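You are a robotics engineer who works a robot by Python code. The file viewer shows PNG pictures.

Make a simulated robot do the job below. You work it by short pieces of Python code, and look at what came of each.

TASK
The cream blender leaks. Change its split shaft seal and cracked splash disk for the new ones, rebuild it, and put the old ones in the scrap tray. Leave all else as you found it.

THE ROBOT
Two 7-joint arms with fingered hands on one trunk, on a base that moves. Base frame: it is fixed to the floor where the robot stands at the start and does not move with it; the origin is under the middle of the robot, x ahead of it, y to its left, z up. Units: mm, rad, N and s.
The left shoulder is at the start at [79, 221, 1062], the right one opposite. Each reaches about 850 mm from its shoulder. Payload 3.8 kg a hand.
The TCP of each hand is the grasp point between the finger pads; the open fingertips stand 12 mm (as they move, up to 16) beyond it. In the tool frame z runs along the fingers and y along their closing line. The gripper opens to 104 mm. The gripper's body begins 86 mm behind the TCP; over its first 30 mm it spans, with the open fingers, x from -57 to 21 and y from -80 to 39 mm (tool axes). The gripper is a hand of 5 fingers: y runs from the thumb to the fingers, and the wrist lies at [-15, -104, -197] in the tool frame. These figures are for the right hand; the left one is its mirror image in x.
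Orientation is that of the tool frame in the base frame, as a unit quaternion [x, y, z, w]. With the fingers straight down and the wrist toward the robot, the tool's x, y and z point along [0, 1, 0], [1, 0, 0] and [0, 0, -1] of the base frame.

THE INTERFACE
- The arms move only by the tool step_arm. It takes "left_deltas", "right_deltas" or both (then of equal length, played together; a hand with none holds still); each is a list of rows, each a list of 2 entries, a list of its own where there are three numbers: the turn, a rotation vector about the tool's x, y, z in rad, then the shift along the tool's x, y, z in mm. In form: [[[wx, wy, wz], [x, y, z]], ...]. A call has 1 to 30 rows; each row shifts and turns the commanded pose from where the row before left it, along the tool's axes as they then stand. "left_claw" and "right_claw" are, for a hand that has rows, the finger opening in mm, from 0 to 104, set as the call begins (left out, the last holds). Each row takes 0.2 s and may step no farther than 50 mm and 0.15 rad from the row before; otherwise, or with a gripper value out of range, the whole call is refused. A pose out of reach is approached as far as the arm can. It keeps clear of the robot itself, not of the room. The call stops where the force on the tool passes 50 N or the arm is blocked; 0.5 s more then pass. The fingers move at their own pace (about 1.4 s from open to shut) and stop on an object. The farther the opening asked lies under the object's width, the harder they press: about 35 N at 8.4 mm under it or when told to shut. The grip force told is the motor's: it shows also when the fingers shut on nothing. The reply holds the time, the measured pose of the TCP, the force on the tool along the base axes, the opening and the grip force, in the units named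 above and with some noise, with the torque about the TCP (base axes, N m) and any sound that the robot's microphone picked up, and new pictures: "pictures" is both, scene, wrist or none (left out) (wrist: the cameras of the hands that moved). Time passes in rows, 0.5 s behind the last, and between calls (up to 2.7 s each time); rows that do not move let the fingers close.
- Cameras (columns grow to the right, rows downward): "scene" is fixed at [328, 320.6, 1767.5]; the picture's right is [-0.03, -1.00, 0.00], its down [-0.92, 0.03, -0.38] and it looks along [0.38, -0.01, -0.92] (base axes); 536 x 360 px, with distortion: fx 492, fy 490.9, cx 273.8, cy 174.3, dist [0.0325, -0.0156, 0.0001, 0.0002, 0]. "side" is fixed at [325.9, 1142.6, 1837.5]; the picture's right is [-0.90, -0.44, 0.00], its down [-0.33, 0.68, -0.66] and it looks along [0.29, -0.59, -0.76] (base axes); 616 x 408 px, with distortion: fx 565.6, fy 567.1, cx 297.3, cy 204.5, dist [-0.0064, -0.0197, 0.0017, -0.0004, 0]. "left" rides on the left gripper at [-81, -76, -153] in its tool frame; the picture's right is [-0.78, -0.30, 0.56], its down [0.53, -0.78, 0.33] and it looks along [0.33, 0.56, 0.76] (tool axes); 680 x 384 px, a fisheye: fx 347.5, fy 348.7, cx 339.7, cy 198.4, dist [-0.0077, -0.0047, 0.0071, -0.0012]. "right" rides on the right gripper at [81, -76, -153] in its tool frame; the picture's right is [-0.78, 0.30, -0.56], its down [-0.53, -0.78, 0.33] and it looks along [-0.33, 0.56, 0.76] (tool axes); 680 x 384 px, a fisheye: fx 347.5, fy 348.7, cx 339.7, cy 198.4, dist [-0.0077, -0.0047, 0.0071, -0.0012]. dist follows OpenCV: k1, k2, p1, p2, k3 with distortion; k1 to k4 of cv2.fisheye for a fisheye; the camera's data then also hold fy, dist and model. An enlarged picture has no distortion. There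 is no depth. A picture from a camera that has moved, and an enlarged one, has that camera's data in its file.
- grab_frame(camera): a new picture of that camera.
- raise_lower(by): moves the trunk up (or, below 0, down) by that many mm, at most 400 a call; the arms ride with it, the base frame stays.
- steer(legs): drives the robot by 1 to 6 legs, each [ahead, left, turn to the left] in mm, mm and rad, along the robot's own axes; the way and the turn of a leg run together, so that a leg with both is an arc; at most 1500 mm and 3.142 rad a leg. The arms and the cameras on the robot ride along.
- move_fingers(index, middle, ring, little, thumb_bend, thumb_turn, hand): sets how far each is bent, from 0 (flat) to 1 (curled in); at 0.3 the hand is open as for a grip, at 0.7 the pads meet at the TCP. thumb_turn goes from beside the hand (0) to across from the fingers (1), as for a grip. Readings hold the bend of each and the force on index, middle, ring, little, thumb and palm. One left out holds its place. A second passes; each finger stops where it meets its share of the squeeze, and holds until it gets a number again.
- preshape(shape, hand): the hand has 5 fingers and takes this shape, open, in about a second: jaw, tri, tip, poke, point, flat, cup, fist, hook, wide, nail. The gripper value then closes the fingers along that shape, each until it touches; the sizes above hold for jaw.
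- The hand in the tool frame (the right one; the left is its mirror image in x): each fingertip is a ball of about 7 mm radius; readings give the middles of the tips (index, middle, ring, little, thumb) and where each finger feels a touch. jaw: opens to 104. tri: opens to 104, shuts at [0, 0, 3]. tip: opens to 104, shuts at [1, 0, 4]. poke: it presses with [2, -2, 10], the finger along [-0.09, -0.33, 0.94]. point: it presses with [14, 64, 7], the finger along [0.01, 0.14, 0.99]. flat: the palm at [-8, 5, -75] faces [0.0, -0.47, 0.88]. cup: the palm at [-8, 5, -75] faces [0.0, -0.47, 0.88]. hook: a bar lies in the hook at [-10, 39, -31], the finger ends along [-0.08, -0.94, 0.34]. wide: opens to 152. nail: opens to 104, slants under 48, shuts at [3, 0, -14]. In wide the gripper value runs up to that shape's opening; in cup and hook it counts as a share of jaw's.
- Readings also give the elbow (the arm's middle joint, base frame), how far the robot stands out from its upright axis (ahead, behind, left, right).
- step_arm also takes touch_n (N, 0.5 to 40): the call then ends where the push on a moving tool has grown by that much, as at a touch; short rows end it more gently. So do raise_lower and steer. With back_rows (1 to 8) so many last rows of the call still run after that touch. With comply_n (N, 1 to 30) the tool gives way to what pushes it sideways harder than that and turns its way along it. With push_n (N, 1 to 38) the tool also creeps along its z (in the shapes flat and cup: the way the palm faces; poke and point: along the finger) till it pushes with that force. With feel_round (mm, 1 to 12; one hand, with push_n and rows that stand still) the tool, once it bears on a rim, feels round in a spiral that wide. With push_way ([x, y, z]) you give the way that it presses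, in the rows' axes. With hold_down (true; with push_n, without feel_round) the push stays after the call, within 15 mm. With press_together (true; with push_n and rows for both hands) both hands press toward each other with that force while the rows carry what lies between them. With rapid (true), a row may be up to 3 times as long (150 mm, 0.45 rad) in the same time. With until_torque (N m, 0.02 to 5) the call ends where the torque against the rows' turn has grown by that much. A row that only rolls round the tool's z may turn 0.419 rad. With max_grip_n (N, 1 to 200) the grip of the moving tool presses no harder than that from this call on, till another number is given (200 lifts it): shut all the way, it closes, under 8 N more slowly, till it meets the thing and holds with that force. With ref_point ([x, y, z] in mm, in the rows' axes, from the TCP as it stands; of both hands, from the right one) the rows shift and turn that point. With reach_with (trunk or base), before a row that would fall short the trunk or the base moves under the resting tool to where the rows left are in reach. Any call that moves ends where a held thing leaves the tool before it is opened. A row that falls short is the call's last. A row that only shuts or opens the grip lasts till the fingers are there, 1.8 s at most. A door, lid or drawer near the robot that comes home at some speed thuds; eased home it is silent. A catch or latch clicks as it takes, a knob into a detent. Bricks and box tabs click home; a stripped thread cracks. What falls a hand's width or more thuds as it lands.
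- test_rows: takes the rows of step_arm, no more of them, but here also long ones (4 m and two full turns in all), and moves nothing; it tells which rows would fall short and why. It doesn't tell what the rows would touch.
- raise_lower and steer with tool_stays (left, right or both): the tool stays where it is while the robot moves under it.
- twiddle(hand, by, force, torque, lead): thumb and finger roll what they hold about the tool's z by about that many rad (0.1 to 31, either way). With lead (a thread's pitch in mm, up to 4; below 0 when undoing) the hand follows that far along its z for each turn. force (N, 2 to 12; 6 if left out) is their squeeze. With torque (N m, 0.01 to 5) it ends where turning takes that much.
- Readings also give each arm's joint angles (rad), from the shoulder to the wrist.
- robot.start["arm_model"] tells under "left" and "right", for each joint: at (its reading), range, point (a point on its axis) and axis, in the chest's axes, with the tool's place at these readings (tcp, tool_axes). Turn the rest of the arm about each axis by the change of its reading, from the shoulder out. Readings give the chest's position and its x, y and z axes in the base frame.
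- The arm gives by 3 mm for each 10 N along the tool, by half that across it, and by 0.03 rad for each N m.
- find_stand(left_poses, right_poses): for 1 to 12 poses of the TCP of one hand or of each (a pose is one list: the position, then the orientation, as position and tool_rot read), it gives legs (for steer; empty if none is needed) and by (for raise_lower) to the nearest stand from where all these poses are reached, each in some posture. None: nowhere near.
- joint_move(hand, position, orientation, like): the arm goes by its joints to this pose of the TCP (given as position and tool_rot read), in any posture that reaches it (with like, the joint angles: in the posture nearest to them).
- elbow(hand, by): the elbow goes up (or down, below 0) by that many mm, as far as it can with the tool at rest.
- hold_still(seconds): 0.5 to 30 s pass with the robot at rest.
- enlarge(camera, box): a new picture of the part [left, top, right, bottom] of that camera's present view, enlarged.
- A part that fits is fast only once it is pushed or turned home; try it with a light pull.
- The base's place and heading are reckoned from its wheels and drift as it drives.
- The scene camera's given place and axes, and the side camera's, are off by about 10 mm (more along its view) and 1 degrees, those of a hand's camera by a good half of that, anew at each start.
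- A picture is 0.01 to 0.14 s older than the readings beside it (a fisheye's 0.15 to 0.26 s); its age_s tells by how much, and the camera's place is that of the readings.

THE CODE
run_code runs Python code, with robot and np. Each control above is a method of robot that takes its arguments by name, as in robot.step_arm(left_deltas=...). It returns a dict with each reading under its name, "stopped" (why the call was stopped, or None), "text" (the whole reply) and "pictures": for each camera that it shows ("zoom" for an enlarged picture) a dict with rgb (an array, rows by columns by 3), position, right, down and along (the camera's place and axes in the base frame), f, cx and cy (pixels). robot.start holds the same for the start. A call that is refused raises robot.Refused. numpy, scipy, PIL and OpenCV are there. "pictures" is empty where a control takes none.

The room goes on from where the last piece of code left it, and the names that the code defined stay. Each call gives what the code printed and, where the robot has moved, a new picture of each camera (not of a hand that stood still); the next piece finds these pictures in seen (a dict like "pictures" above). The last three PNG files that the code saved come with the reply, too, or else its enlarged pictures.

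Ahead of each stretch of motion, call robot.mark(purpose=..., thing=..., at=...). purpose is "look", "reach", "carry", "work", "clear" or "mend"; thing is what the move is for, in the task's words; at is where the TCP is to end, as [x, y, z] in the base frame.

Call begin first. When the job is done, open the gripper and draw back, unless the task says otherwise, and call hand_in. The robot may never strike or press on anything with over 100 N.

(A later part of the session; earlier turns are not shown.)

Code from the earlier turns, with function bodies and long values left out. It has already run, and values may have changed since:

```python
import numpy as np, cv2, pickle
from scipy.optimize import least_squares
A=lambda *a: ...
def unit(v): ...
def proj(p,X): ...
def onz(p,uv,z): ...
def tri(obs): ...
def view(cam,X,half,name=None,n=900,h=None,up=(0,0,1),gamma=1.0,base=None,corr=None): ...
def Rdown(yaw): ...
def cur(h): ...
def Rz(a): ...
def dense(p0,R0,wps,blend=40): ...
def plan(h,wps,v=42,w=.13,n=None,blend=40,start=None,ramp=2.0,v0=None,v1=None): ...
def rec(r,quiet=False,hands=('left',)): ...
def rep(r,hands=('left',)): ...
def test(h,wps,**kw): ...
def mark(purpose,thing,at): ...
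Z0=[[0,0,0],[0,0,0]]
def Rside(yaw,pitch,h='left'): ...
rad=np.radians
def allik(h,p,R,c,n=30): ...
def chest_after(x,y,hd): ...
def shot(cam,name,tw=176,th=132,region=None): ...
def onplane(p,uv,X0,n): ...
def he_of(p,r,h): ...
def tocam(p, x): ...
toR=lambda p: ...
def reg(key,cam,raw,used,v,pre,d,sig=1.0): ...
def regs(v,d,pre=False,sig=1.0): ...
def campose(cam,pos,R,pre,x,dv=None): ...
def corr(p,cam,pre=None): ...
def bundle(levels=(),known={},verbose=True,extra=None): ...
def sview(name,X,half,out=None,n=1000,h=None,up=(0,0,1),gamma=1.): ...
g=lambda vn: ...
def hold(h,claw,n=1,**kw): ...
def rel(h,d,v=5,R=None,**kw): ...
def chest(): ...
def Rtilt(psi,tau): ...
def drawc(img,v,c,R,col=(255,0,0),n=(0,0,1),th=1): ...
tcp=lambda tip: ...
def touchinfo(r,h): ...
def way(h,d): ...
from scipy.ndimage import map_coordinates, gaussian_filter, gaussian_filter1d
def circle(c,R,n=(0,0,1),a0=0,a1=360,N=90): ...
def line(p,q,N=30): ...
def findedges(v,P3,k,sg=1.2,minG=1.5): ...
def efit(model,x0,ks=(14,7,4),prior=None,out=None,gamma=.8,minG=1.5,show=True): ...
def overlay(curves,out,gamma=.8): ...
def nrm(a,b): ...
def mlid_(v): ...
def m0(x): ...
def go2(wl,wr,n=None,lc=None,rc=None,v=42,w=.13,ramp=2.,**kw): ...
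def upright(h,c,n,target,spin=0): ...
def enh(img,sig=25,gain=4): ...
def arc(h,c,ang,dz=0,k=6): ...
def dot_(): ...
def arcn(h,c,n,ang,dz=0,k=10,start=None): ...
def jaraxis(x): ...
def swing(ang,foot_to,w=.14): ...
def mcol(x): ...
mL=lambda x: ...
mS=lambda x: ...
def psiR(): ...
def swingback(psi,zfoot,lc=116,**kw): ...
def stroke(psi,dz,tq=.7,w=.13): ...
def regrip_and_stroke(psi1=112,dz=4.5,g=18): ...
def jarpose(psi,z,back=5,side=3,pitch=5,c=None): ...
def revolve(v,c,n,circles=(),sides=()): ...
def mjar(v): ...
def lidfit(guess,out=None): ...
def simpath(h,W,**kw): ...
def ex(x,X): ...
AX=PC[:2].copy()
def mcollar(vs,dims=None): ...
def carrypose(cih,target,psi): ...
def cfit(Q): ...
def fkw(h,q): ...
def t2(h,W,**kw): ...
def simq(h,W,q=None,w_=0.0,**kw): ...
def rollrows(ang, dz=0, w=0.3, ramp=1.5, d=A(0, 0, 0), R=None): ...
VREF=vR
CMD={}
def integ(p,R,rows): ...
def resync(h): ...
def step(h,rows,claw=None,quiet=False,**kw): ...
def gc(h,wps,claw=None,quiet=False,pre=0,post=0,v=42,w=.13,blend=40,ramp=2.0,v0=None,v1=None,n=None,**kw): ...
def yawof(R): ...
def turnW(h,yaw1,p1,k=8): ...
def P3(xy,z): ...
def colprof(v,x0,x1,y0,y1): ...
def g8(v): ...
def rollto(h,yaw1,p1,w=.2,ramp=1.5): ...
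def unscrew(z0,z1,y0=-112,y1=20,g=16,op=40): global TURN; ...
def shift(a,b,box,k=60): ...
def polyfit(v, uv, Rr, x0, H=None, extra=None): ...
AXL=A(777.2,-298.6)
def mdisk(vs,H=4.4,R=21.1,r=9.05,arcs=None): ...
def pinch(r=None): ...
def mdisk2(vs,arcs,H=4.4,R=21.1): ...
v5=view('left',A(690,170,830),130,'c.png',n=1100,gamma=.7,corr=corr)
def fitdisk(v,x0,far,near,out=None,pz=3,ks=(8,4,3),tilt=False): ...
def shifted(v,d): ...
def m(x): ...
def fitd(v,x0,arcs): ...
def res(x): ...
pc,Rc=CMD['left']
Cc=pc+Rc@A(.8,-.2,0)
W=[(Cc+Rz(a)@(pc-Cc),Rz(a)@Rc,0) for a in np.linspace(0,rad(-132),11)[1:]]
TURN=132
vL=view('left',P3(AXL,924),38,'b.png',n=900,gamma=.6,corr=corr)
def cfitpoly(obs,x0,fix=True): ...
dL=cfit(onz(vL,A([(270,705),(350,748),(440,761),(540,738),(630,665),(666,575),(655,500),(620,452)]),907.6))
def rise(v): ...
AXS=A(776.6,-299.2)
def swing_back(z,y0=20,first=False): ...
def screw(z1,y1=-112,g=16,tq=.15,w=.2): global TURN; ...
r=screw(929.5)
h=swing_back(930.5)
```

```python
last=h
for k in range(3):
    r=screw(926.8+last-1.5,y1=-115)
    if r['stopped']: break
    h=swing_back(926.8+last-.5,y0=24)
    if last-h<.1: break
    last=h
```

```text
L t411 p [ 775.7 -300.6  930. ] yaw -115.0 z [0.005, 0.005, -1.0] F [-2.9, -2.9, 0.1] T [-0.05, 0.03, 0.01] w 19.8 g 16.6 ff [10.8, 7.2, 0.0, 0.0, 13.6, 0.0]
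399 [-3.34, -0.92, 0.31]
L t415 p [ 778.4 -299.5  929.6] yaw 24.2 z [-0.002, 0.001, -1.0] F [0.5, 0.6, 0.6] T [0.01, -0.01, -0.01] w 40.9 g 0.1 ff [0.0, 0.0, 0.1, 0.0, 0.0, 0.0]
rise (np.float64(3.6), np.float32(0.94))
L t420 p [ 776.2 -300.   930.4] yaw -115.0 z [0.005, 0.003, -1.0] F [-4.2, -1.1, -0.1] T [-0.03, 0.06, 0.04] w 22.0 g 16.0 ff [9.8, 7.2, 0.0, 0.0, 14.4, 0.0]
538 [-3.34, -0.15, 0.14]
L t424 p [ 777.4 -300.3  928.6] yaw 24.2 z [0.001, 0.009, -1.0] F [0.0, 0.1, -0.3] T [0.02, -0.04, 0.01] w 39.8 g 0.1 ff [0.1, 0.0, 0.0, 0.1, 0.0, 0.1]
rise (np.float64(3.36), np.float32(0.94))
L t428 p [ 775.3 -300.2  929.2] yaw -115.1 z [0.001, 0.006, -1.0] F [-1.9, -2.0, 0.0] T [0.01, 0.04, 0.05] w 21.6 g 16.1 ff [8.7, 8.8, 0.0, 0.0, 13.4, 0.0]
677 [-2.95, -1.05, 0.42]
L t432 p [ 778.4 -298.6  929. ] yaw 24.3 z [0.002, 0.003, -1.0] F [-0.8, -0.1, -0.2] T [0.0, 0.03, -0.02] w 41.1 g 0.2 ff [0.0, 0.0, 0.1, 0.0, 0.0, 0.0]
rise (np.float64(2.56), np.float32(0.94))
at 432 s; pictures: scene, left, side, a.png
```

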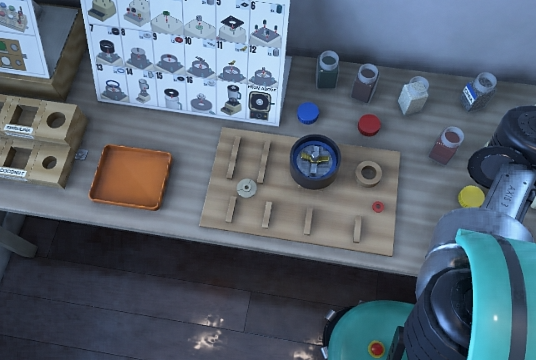

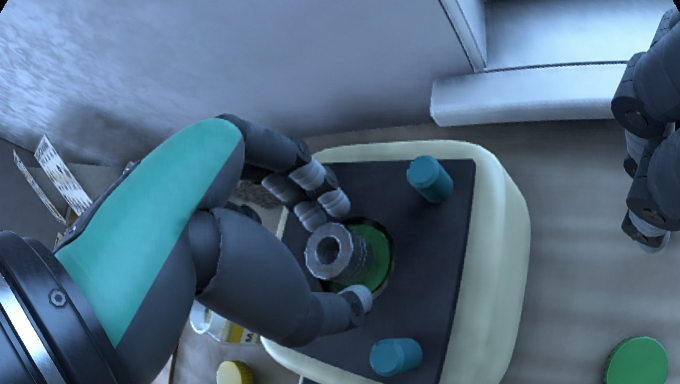

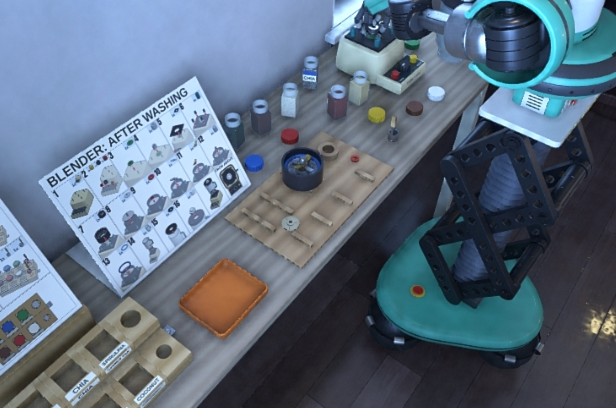

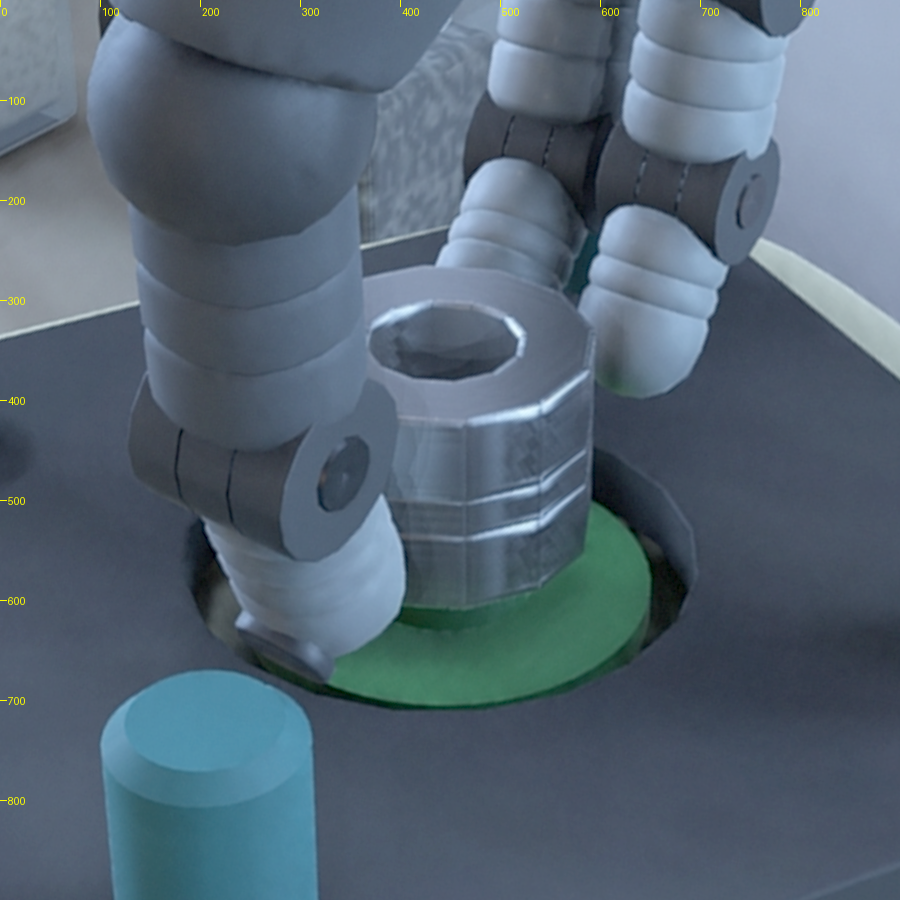

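```python
last=h
for k in range(4):
    r=screw(926.8+last-1.5,y1=-115)
    if r['stopped']: break
    last-=.483
    h=swing_back(926.8+last,y0=24)
    if h<.55: break
```

```text
L t436 p [ 777.9 -300.4  929.6] yaw -114.7 z [0.003, 0.003, -1.0] F [-2.7, -0.1, 1.2] T [-0.04, 0.01, 0.04] w 24.2 g 16.2 ff [6.9, 8.9, 0.1, 0.0, 13.6, 0.0]
815 [-3.01, -0.12, 0.53]
L t440 p [ 779.4 -298.9  928.8] yaw 24.3 z [-0.003, 0.009, -1.0] F [0.6, 0.0, 0.5] T [0.01, 0.0, -0.02] w 41.0 g 0.1 ff [0.0, 0.0, 0.0, 0.1, 0.0, 0.0]
rise (np.float64(2.24), np.float32(0.95))
L t445 p [ 776.7 -299.3  927.8] yaw -115.0 z [0.003, 0.003, -1.0] F [-2.6, -0.7, 0.0] T [-0.01, 0.01, 0.07] w 19.2 g 15.7 ff [10.0, 8.0, 0.0, 0.0, 14.5, 0.1]
954 [-3.95, -0.34, -0.4]
L t449 p [ 777.  -299.3  929. ] yaw 24.3 z [0.0, 0.004, -1.0] F [0.4, 0.5, 0.2] T [-0.01, 0.0, -0.02] w 40.3 g 0.0 ff [0.1, 0.1, 0.0, 0.0, 0.0, 0.0]
rise (np.float64(1.72), np.float32(0.96))
L t454 p [ 778.3 -299.9  927.2] yaw -114.8 z [-0.002, 0.002, -1.0] F [-1.1, 1.0, 2.6] T [-0.02, 0.01, 0.04] w 21.1 g 15.6 ff [8.9, 7.3, 0.1, 0.0, 15.7, 0.1]
1093 [-0.11, 0.7, 1.14]
L t458 p [ 779.4 -299.3  928.6] yaw 24.2 z [0.001, 0.009, -1.0] F [-0.8, 1.0, 0.2] T [-0.02, -0.02, 0.02] w 40.0 g 0.0 ff [0.0, 0.0, 0.1, 0.0, 0.1, 0.1]
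rise (np.float64(1.48), np.float32(0.93))
L t462 p [ 777.3 -301.1  927.7] yaw -114.8 z [0.004, 0.007, -1.0] F [-4.0, -2.8, 0.4] T [-0.01, 0.02, 0.0] w 20.5 g 15.5 ff [10.3, 8.3, 0.0, 0.0, 13.9, 0.0]
1232 [-4.23, -1.43, 0.16]
L t466 p [ 777.  -298.1  927.3] yaw 24.1 z [-0.002, 0.004, -1.0] F [0.1, 0.1, 0.5] T [-0.03, -0.02, 0.0] w 39.2 g 0.0 ff [0.1, 0.0, 0.0, 0.1, 0.1, 0.0]
rise (np.float64(0.68), np.float32(0.91))
at 466 s; pictures: scene, side, a.png
```

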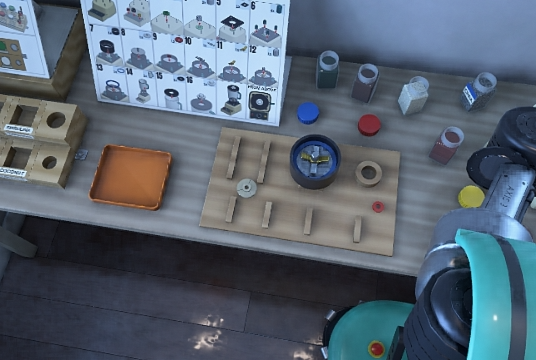

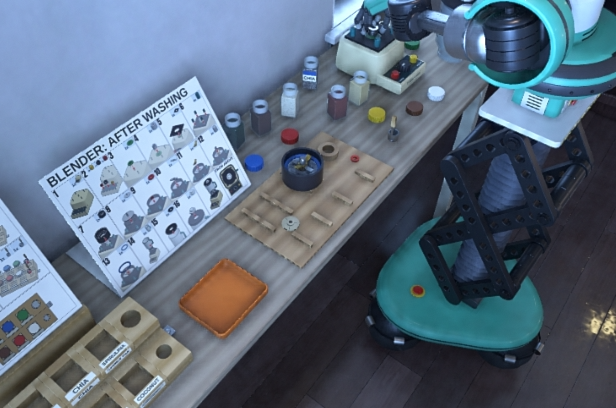

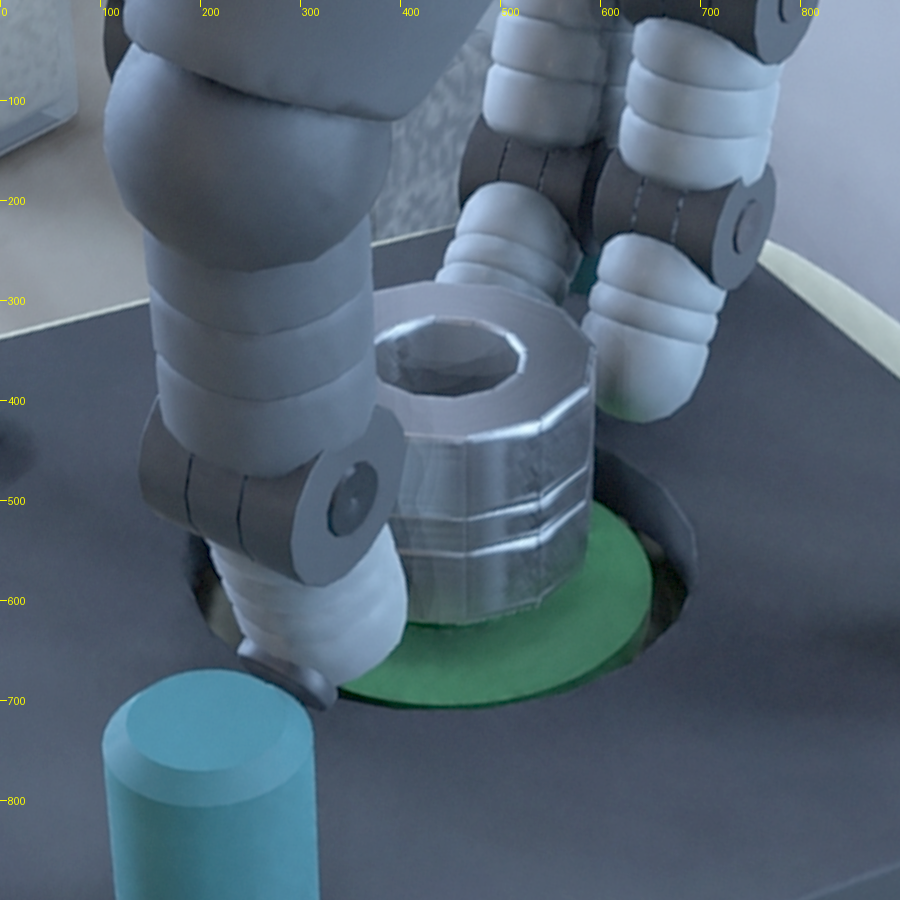

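```python
r=screw(926,y1=-115,g=25,tq=.25,w=.14)
if not r['stopped']:
    h=swing_back(926.5,y0=24)
    r=screw(925.5,y1=-115,g=25,tq=.25,w=.1)
print(r['left_fingertips'],r['left_touch'])
vR=view('right',A(AX[0],AX[1],925),45,'a.png',n=900,gamma=.6,corr=corr)
vL=view('left',P3(AXL,924),38,'b.png',n=900,gamma=.6,corr=corr)
```

```text
L t472 p [ 777.  -299.9  925.8] yaw -114.7 z [-0.007, 0.006, -1.0] F [0.4, -2.9, 1.7] T [-0.06, 0.02, 0.02] w 18.2 g 24.8 ff [14.2, 11.9, 0.1, 0.0, 22.9, 0.0]
1371 [-0.31, -2.59, 0.92]
L t476 p [ 777.2 -299.4  925.8] yaw 24.2 z [0.001, 0.009, -1.0] F [-0.5, -0.8, -0.1] T [0.01, -0.01, 0.03] w 41.0 g 0.0 ff [0.0, 0.0, 0.1, 0.0, 0.0, 0.1]
rise (np.float64(0.45), np.float32(0.9))
L t483 p [ 777.7 -299.7  925.9] yaw -114.3 z [0.005, 0.003, -1.0] F [-2.1, -1.3, 0.1] T [-0.02, 0.02, 0.17] w 20.3 g 24.6 ff [12.2, 13.4, 0.0, 0.0, 22.6, 0.1]
1509 [-1.91, -1.21, 0.44]
[[-8.0, 17.3, 3.4], [9.6, 16.0, 2.8], [24.2, -5.1, -65.1], [37.2, -6.1, -70.5], [-2.0, -19.2, 2.2]] [[-7.2, 13.4, 3.8], [7.5, 12.5, 3.5], None, None, [-1.6, -14.8, 3.4]]
at 483 s; pictures: scene, left, side, a.png, b.png
```

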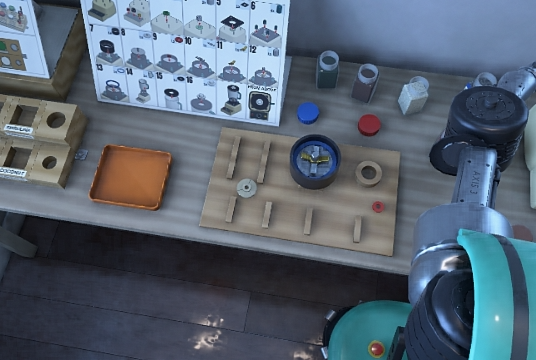

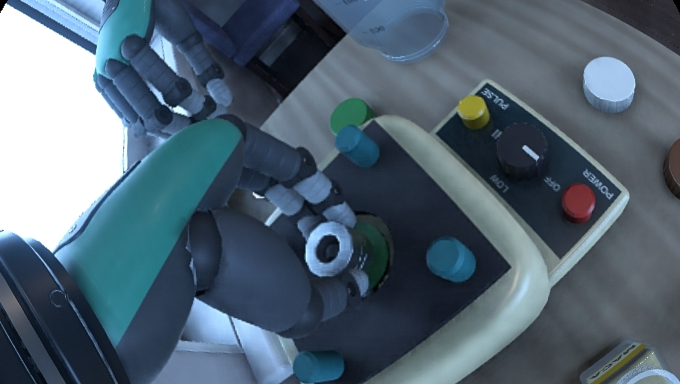

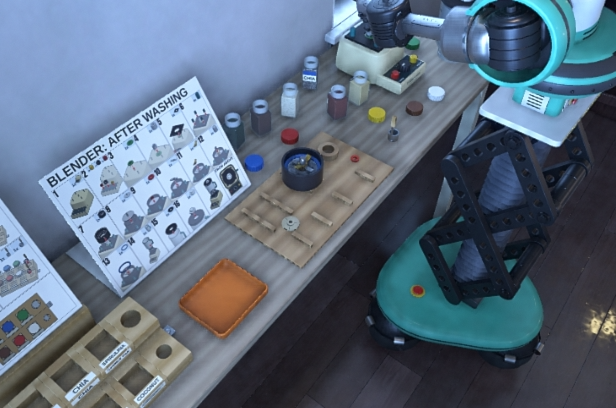

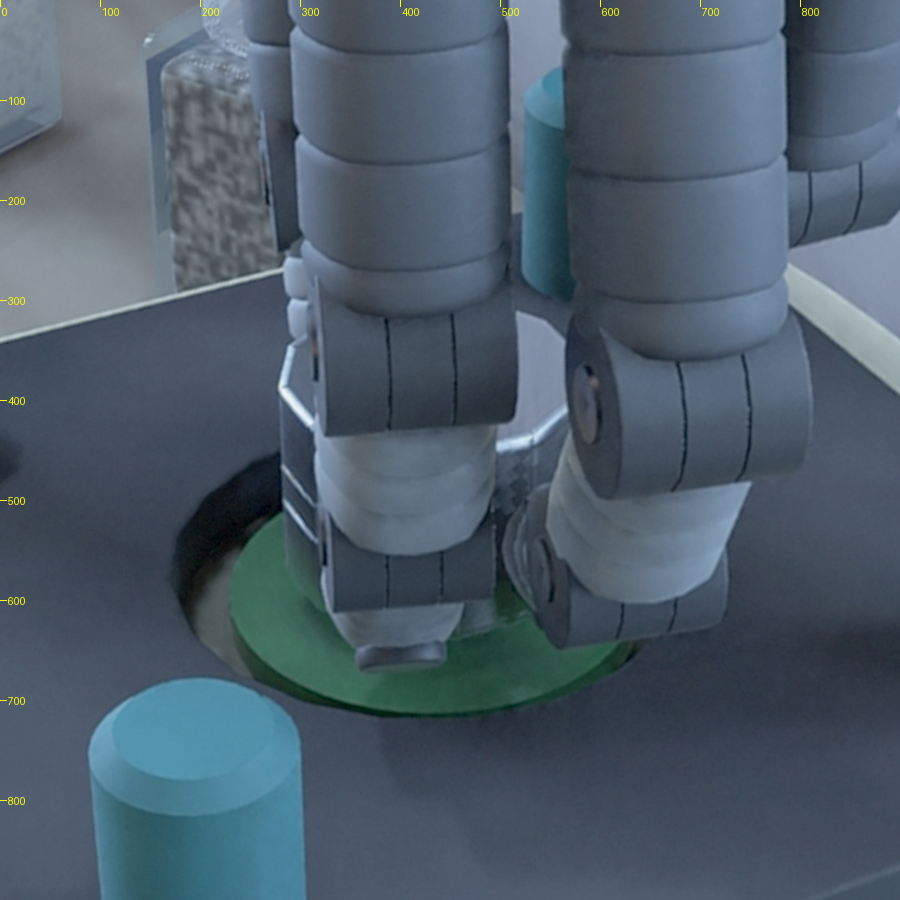

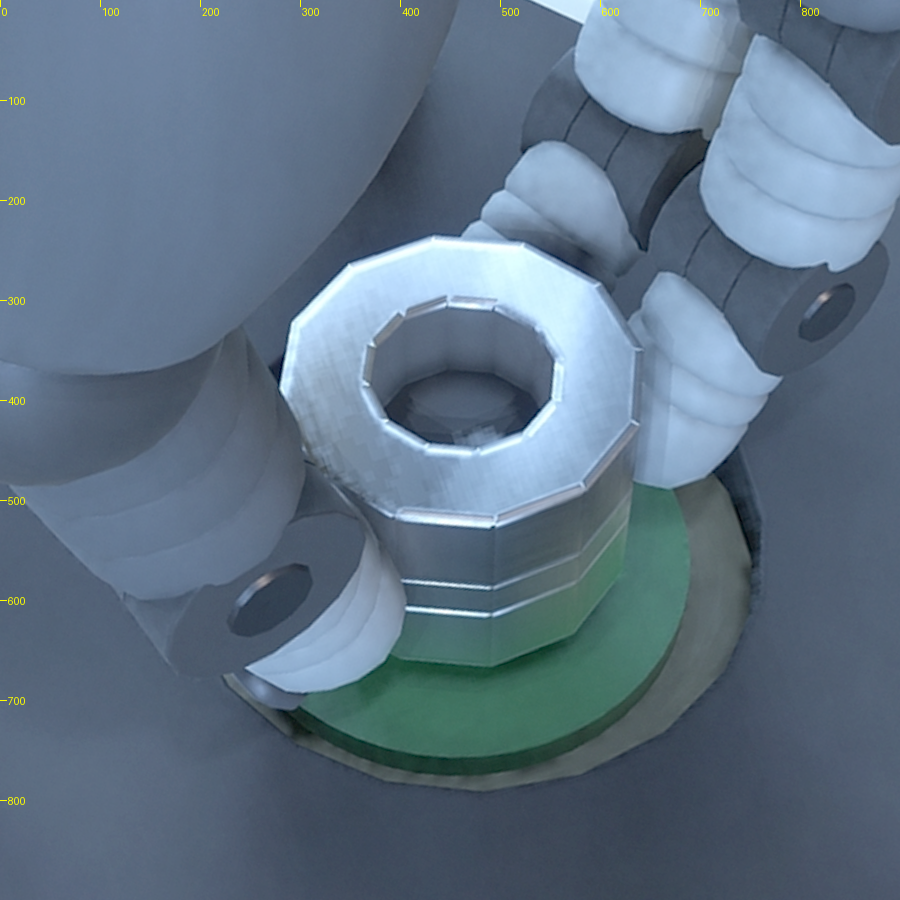

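```python
def vang(v,uv,z=933):
    Q=onz(v,A(uv),z); c=Q.mean(0); a=np.arctan2(*(Q-c)[:,1::-1].T); return np.degrees(np.angle(np.exp(12j*a).sum())/12)%30
print(vang(vL,[(434,235),(524,241),(600,281),(643,349),(639,424),(586,490),(496,528),(394,522),(316,477),(279,398),(291,322),(348,264)]))
vLa=vL
pc,Rc=CMD['left']
r=step('left',[Z0]+rollto('left',-123,pc,w=.035)+[Z0,Z0],claw=0,max_grip_n=34,until_torque=.2)
vL=view('left',P3(AXL,924),38,'b.png',n=900,gamma=.6,corr=corr)
```

```text
1.1962844524772374
L t486 p [ 778.1 -299.6  926.3] yaw -122.0 z [0.001, 0.004, -1.0] F [-2.2, -1.8, 0.3] T [-0.12, 0.01, 0.24] w 18.1 g 33.7 ff [15.6, 24.6, 0.0, 0.0, 31.9, 0.0]
at 486 s; pictures: scene, left, side, b.png
```

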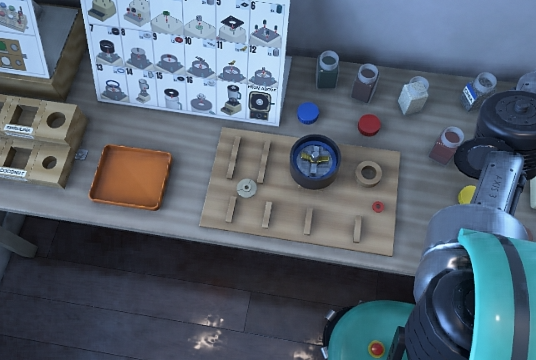

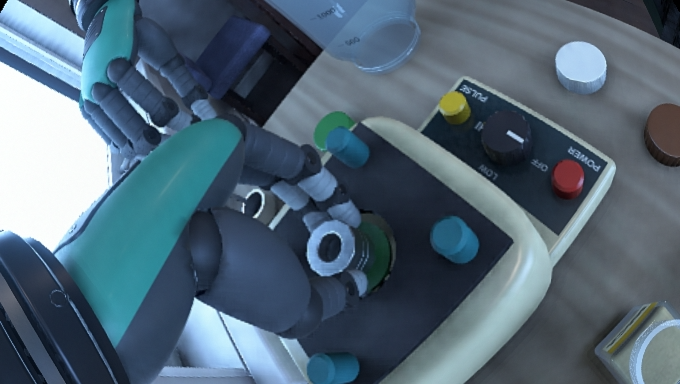

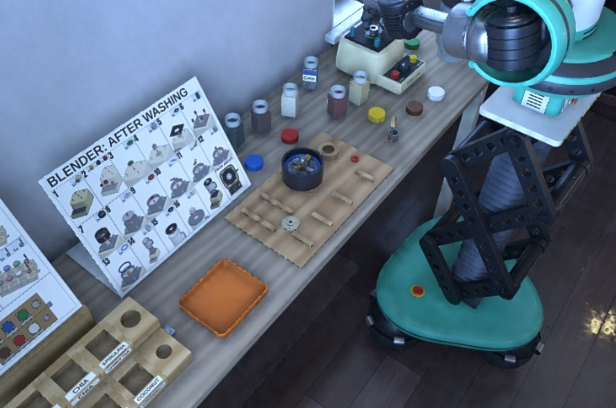

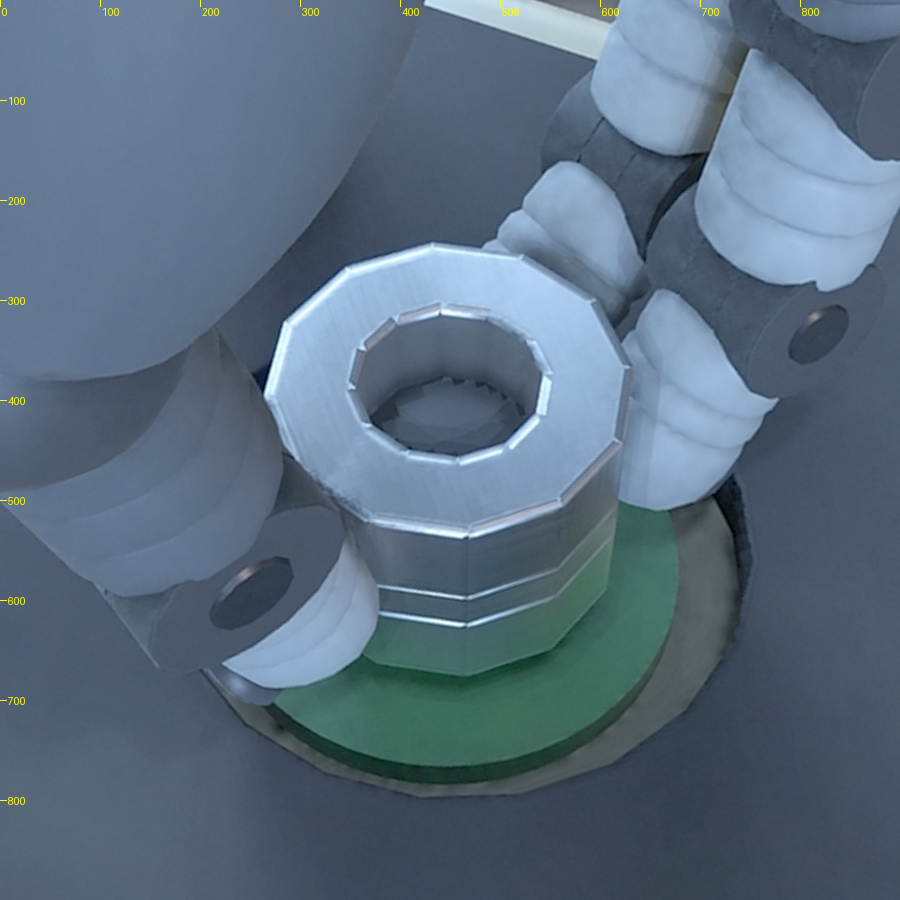

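```python
CC=A(746.5,242)
vS=view('scene',P3(CC,865),58,'a.png',n=1100,up=(1,0,0),gamma=.7,corr=corr)
vD=view('side',P3(CC,865),58,'b.png',n=1100,gamma=.7,corr=corr)
print(vS['position'],vD['position'])
```

```text
[ 327.96  328.02 1778.43] [ 317.61 1146.1  1841.62]
at 486 s; pictures: a.png, b.png
```

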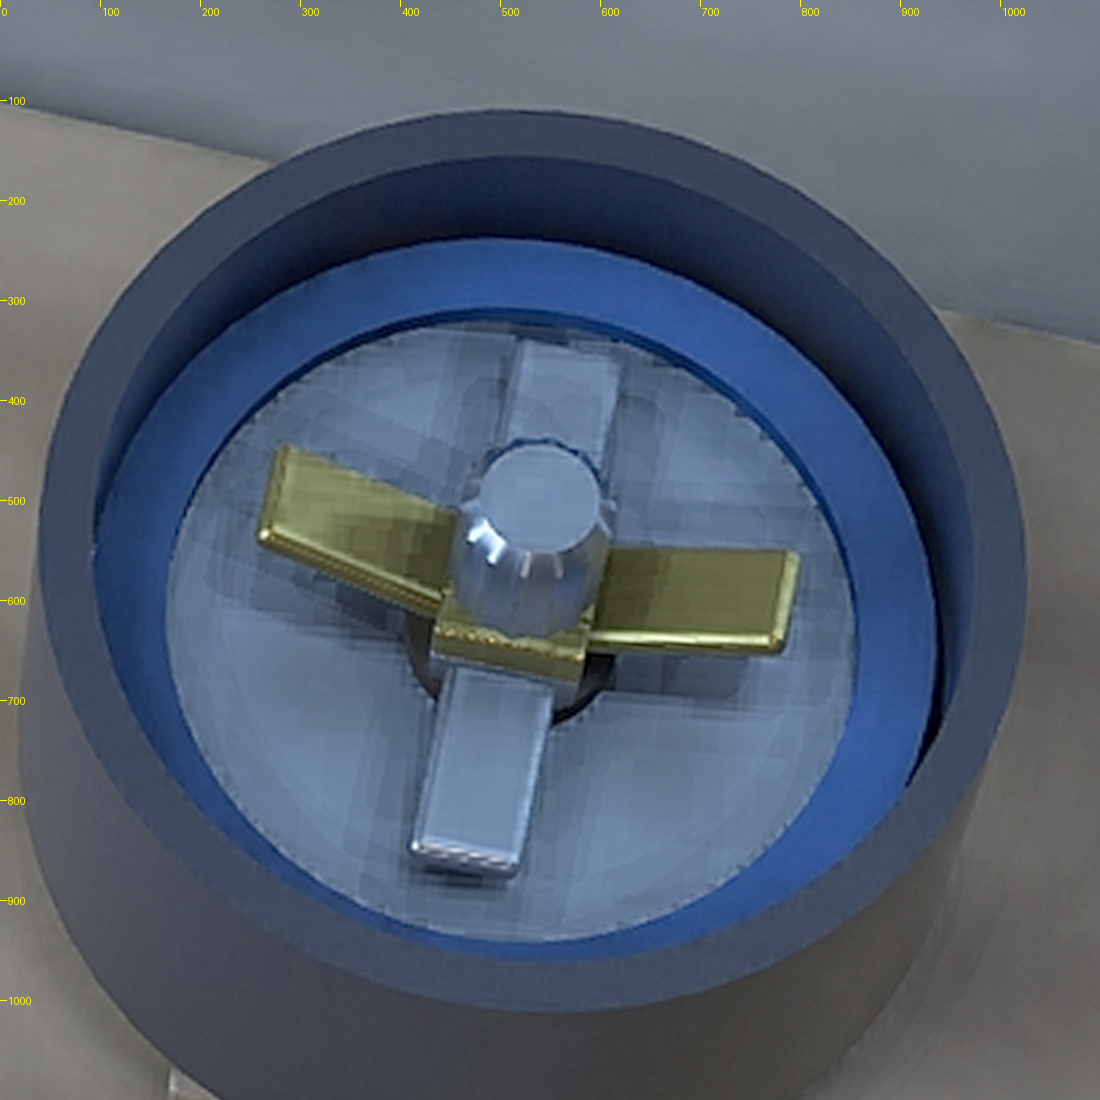

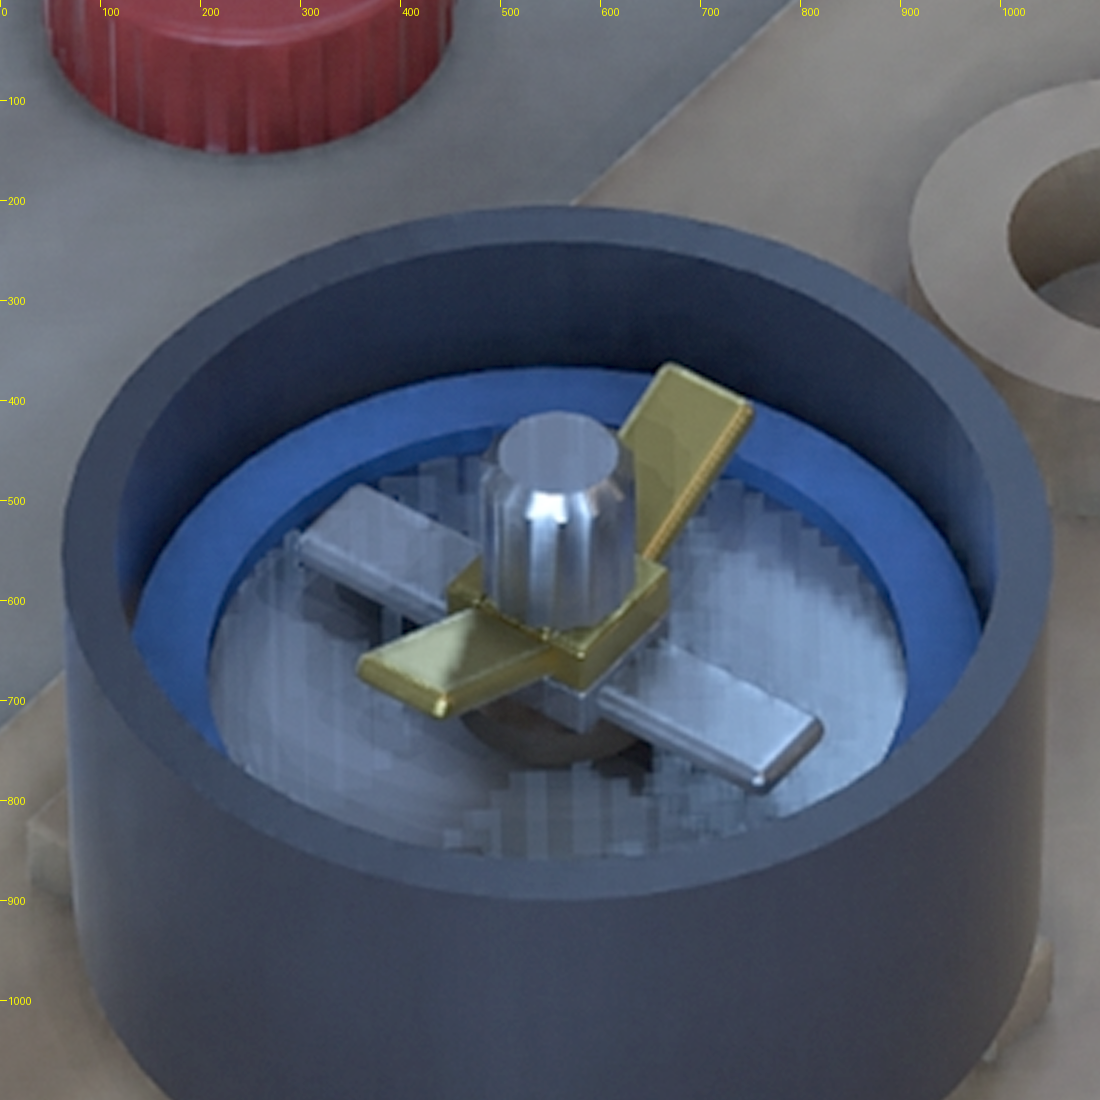

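```python
xr=efit(lambda x:[(vS,circle(x[:3],51.8,a0=-95,a1=85,N=60)),(vS,circle(x[:3],45.7,N=120)),(vD,circle(x[:3]+A(x[3],x[4],0),51.8,a0=-150,a1=20,N=60)),(vD,circle(x[:3]+A(x[3],x[4],0),45.7,N=120))],[745,244,866,0,0],ks=(25,12,5),prior=[100,100,.01,100,100])
vD2=shifted(vD,-A(xr[3],xr[4],0))
F={'nut':((540,500),(558,450)),'gLf':((285,449),(364,660)),'gLn':((264,538),(440,700)),'gRf':((793,553),(670,366)),'gRn':((780,641),(747,404)),'sNl':((417,845),(760,778)),'sNr':((515,864),(817,722)),'sFl':((523,341),(304,535)),'sFr':((617,358),(358,488)),'hNL':((438,628),(582,653)),'hNR':((586,653),(665,567))}
FP={}
for k,(a,b) in F.items():
    X,e=tri([(vS,a),(vD2,b)]); FP[k]=X; print(k,X-xr[:3],e)
d=FP['gLf']+FP['gLn']-FP['gRf']-FP['gRn']; print('gold',np.degrees(np.arctan2(d[1],d[0]))); d=FP['sFl']+FP['sFr']-FP['sNl']-FP['sNr']; print('silver',np.degrees(np.arctan2(d[1],d[0])))
xg=efit(lambda x:[(vS,circle(x[:3],x[3],a0=60,a1=280,N=80)),(vD2,circle(x[:3],x[3],a0=-160,a1=20,N=80))],[xr[0],xr[1],xr[2]-18,37],ks=(16,8,4),out='a.png'); print(xg[:3]-xr[:3])
```

```text
fit [738.25 245.22 882.54   0.21  12.1 ] n 363 med 0.89 inl 0.58
nut [-0.7   0.75 14.44] [0.17 0.17]
gLf [ 9.35 26.12  2.59] [0.07 0.07]
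gLn [-0.54 28.16  2.62] [0.37 0.37]
gRf [ -0.55 -26.55   3.04] [0.05 0.05]
gRn [-10.2  -25.17   2.57] [0.09 0.09]
sNl [-28.45  11.04 -11.91] [0.02 0.02]
sNr [-30.18   0.87 -12.14] [0.11 0.11]
sFl [ 29.13   0.25 -10.51] [0.01 0.01]
sFr [ 27.97  -9.84 -11.81] [0.22 0.22]
hNL [-7.46  9.64 -3.92] [0.05 0.05]
hNR [-9.65 -5.74 -4.12] [0.14 0.14]
gold 79.54889459308542
silver -10.526385404994251
fit [737.87 245.94 866.07  36.53] n 154 med 0.33 inl 0.90
[ -0.38   0.72 -16.47]
at 486 s; pictures: none, as the robot has not moved
```

```python
ZRIM=866.5
cS=efit(lambda x:[(vS,circle(P3(x,ZRIM),x[2],a0=-100,a1=60,N=60)),(vS,circle(P3(x,ZRIM),x[3],a0=100,a1=260,N=60)),(vS,circle(P3(x,ZRIM),x[3],a0=-60,a1=60,N=40))],np.r_[onz(vS,(533,556),ZRIM)[:2],51.8,45.7],ks=(8,4))
cD=efit(lambda x:[(vD,circle(P3(x,ZRIM),x[2],a0=-150,a1=20,N=60)),(vD,circle(P3(x,ZRIM),x[3],a0=30,a1=200,N=60))],np.r_[onz(vD,(557,545),ZRIM)[:2],51.8,45.7],ks=(8,4))
C0=P3(cS,ZRIM); vD2=shifted(vD,P3(cS[:2]-cD[:2],0))
for k,(a,b) in F.items():
    X,e=tri([(vS,a),(vD2,b)]); FP[k]=X; print(k,X-C0,e)
xg=efit(lambda x:[(vS,circle(x[:3],x[3],a0=60,a1=280,N=80)),(vD2,circle(x[:3],x[3],a0=-160,a1=20,N=80))],[C0[0],C0[1],ZRIM-17,36.6],ks=(10,6,4)); print(xg[:3]-C0)
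overlay([(vS,circle(C0,cS[2])),(vS,circle(C0,cS[3])),(vS,circle(xg[:3],xg[3])),(vD2,circle(C0,cS[2])),(vD2,circle(C0,cS[3])),(vD2,circle(xg[:3],xg[3])),(vD2,circle(P3(xg,ZRIM-21),11.5,a0=60,a1=170,N=20)),(vD2,circle(P3(xg,ZRIM-15),11.5,a0=60,a1=170,N=20))],'a.png')
print('left cam nut top',onz(v5,(583,83),ZRIM+18+1.5))
```

```text
fit [745.48 243.76  52.26  46.45] n 150 med 0.37 inl 0.97
fit [745.58 242.16  52.27  46.61] n 116 med 0.45 inl 0.89
nut [-0.55  0.72 14.36] [0.08 0.08]
gLf [ 9.66 26.56  2.34] [0.02 0.02]
gLn [-0.41 28.63  2.37] [0.29 0.29]
gRf [ -0.38 -27.09   2.73] [0.14 0.14]
gRn [-10.2  -25.67   2.25] [0.01 0.01]
sNl [-28.8   11.2  -12.44] [0.09 0.09]
sNr [-30.55   0.84 -12.69] [0.18 0.18]
sFl [ 29.8    0.22 -11.01] [0.1 0.1]
sFr [ 28.62 -10.06 -12.35] [0.32 0.32]
hNL [-7.43  9.77 -4.31] [0.14 0.14]
hNR [-9.66 -5.89 -4.53] [0.23 0.23]
fit [745.18 244.48 849.49  37.11] n 154 med 0.29 inl 0.86
[ -0.3    0.72 -17.01]
left cam nut top [745.87 238.16 886.  ]
at 486 s; pictures: none, as the robot has not moved
```

```python
pc,Rc=CMD['left']
mark('clear','drive coupler',pc+A(0,0,45))
rows=[Z0]+plan('left',[(pc+A(0,0,18),Rdown(rad(-118)),8),(pc+A(-3,8,50),Rdown(rad(-105)))],v=14,w=.12,start=CMD['left'])
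r=step('left',rows,claw=42)
r=rec(robot.preshape(shape='tip',hand='left'))
NUT=A(747.0,241.0); Rn=Rdown(rad(-68)); Ph=P3(NUT,899)
W=[(A(750,-100,990),Rdown(rad(-85)),80),(Ph+A(-2,-25,65),Rn,45),(Ph,Rn)]
tt=t2('left',W,v=45); print(tt)
if 'every' in tt[1]:
    mark('reach','blade nut',P3(NUT,878))
    r=gc('left',W,claw=26,v=44,ramp=2.5,v1=(12,12),post=1); print(r['left_fingertips'],r['left_joint angles'],[l for l in r['text'].split(chr(10)) if 'allow' in l])
    vL=view('left',P3(NUT,875),45,'a.png',n=1100,gamma=.7,corr=corr)
    vS=view('scene',P3(NUT,875),58,'b.png',n=900,up=(1,0,0),gamma=.7,corr=corr)
    vD=view('side',P3(NUT,875),58,'c.png',n=900,gamma=.7,corr=corr)
```

```text
L t488 p [ 774.4 -291.1  975.7] yaw -104.8 z [-0.003, 0.01, -1.0] F [-0.3, 0.1, 1.3] T [0.04, -0.01, 0.01] w 43.0 g 0.1 ff [0.1, 0.0, 0.0, 0.0, 0.0, 0.0]
L t489 p [ 774.2 -290.9  975.6] yaw -104.8 z [-0.001, 0.01, -1.0] F [0.1, 0.7, 0.1] T [0.02, 0.0, -0.02] w 89.8 g 0.2 ff [0.1, 0.1, 0.0, 0.1, 0.0, 0.0]
(15, 'every row is in reach')
L t494 p [745.7 241.5 904. ] yaw -67.6 z [0.0, 0.008, -1.0] F [0.7, -0.1, 1.0] T [0.02, 0.04, 0.03] w 25.2 g 0.1 ff [0.1, 0.0, 0.1, 0.1, 0.1, 0.0]
[[0.3, 19.8, 4.1], [9.1, -3.6, -47.4], [24.8, -7.4, -55.2], [36.7, -9.2, -61.5], [0.5, -20.7, 3.0]] [1.11, 1.672, -1.557, 1.822, 2.171, -0.714, -1.208] ["left joints allow a turn about the tool's z of: [2.443, -0.349]"]
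at 494 s; pictures: scene, left, side, a.png, b.png, c.png
```

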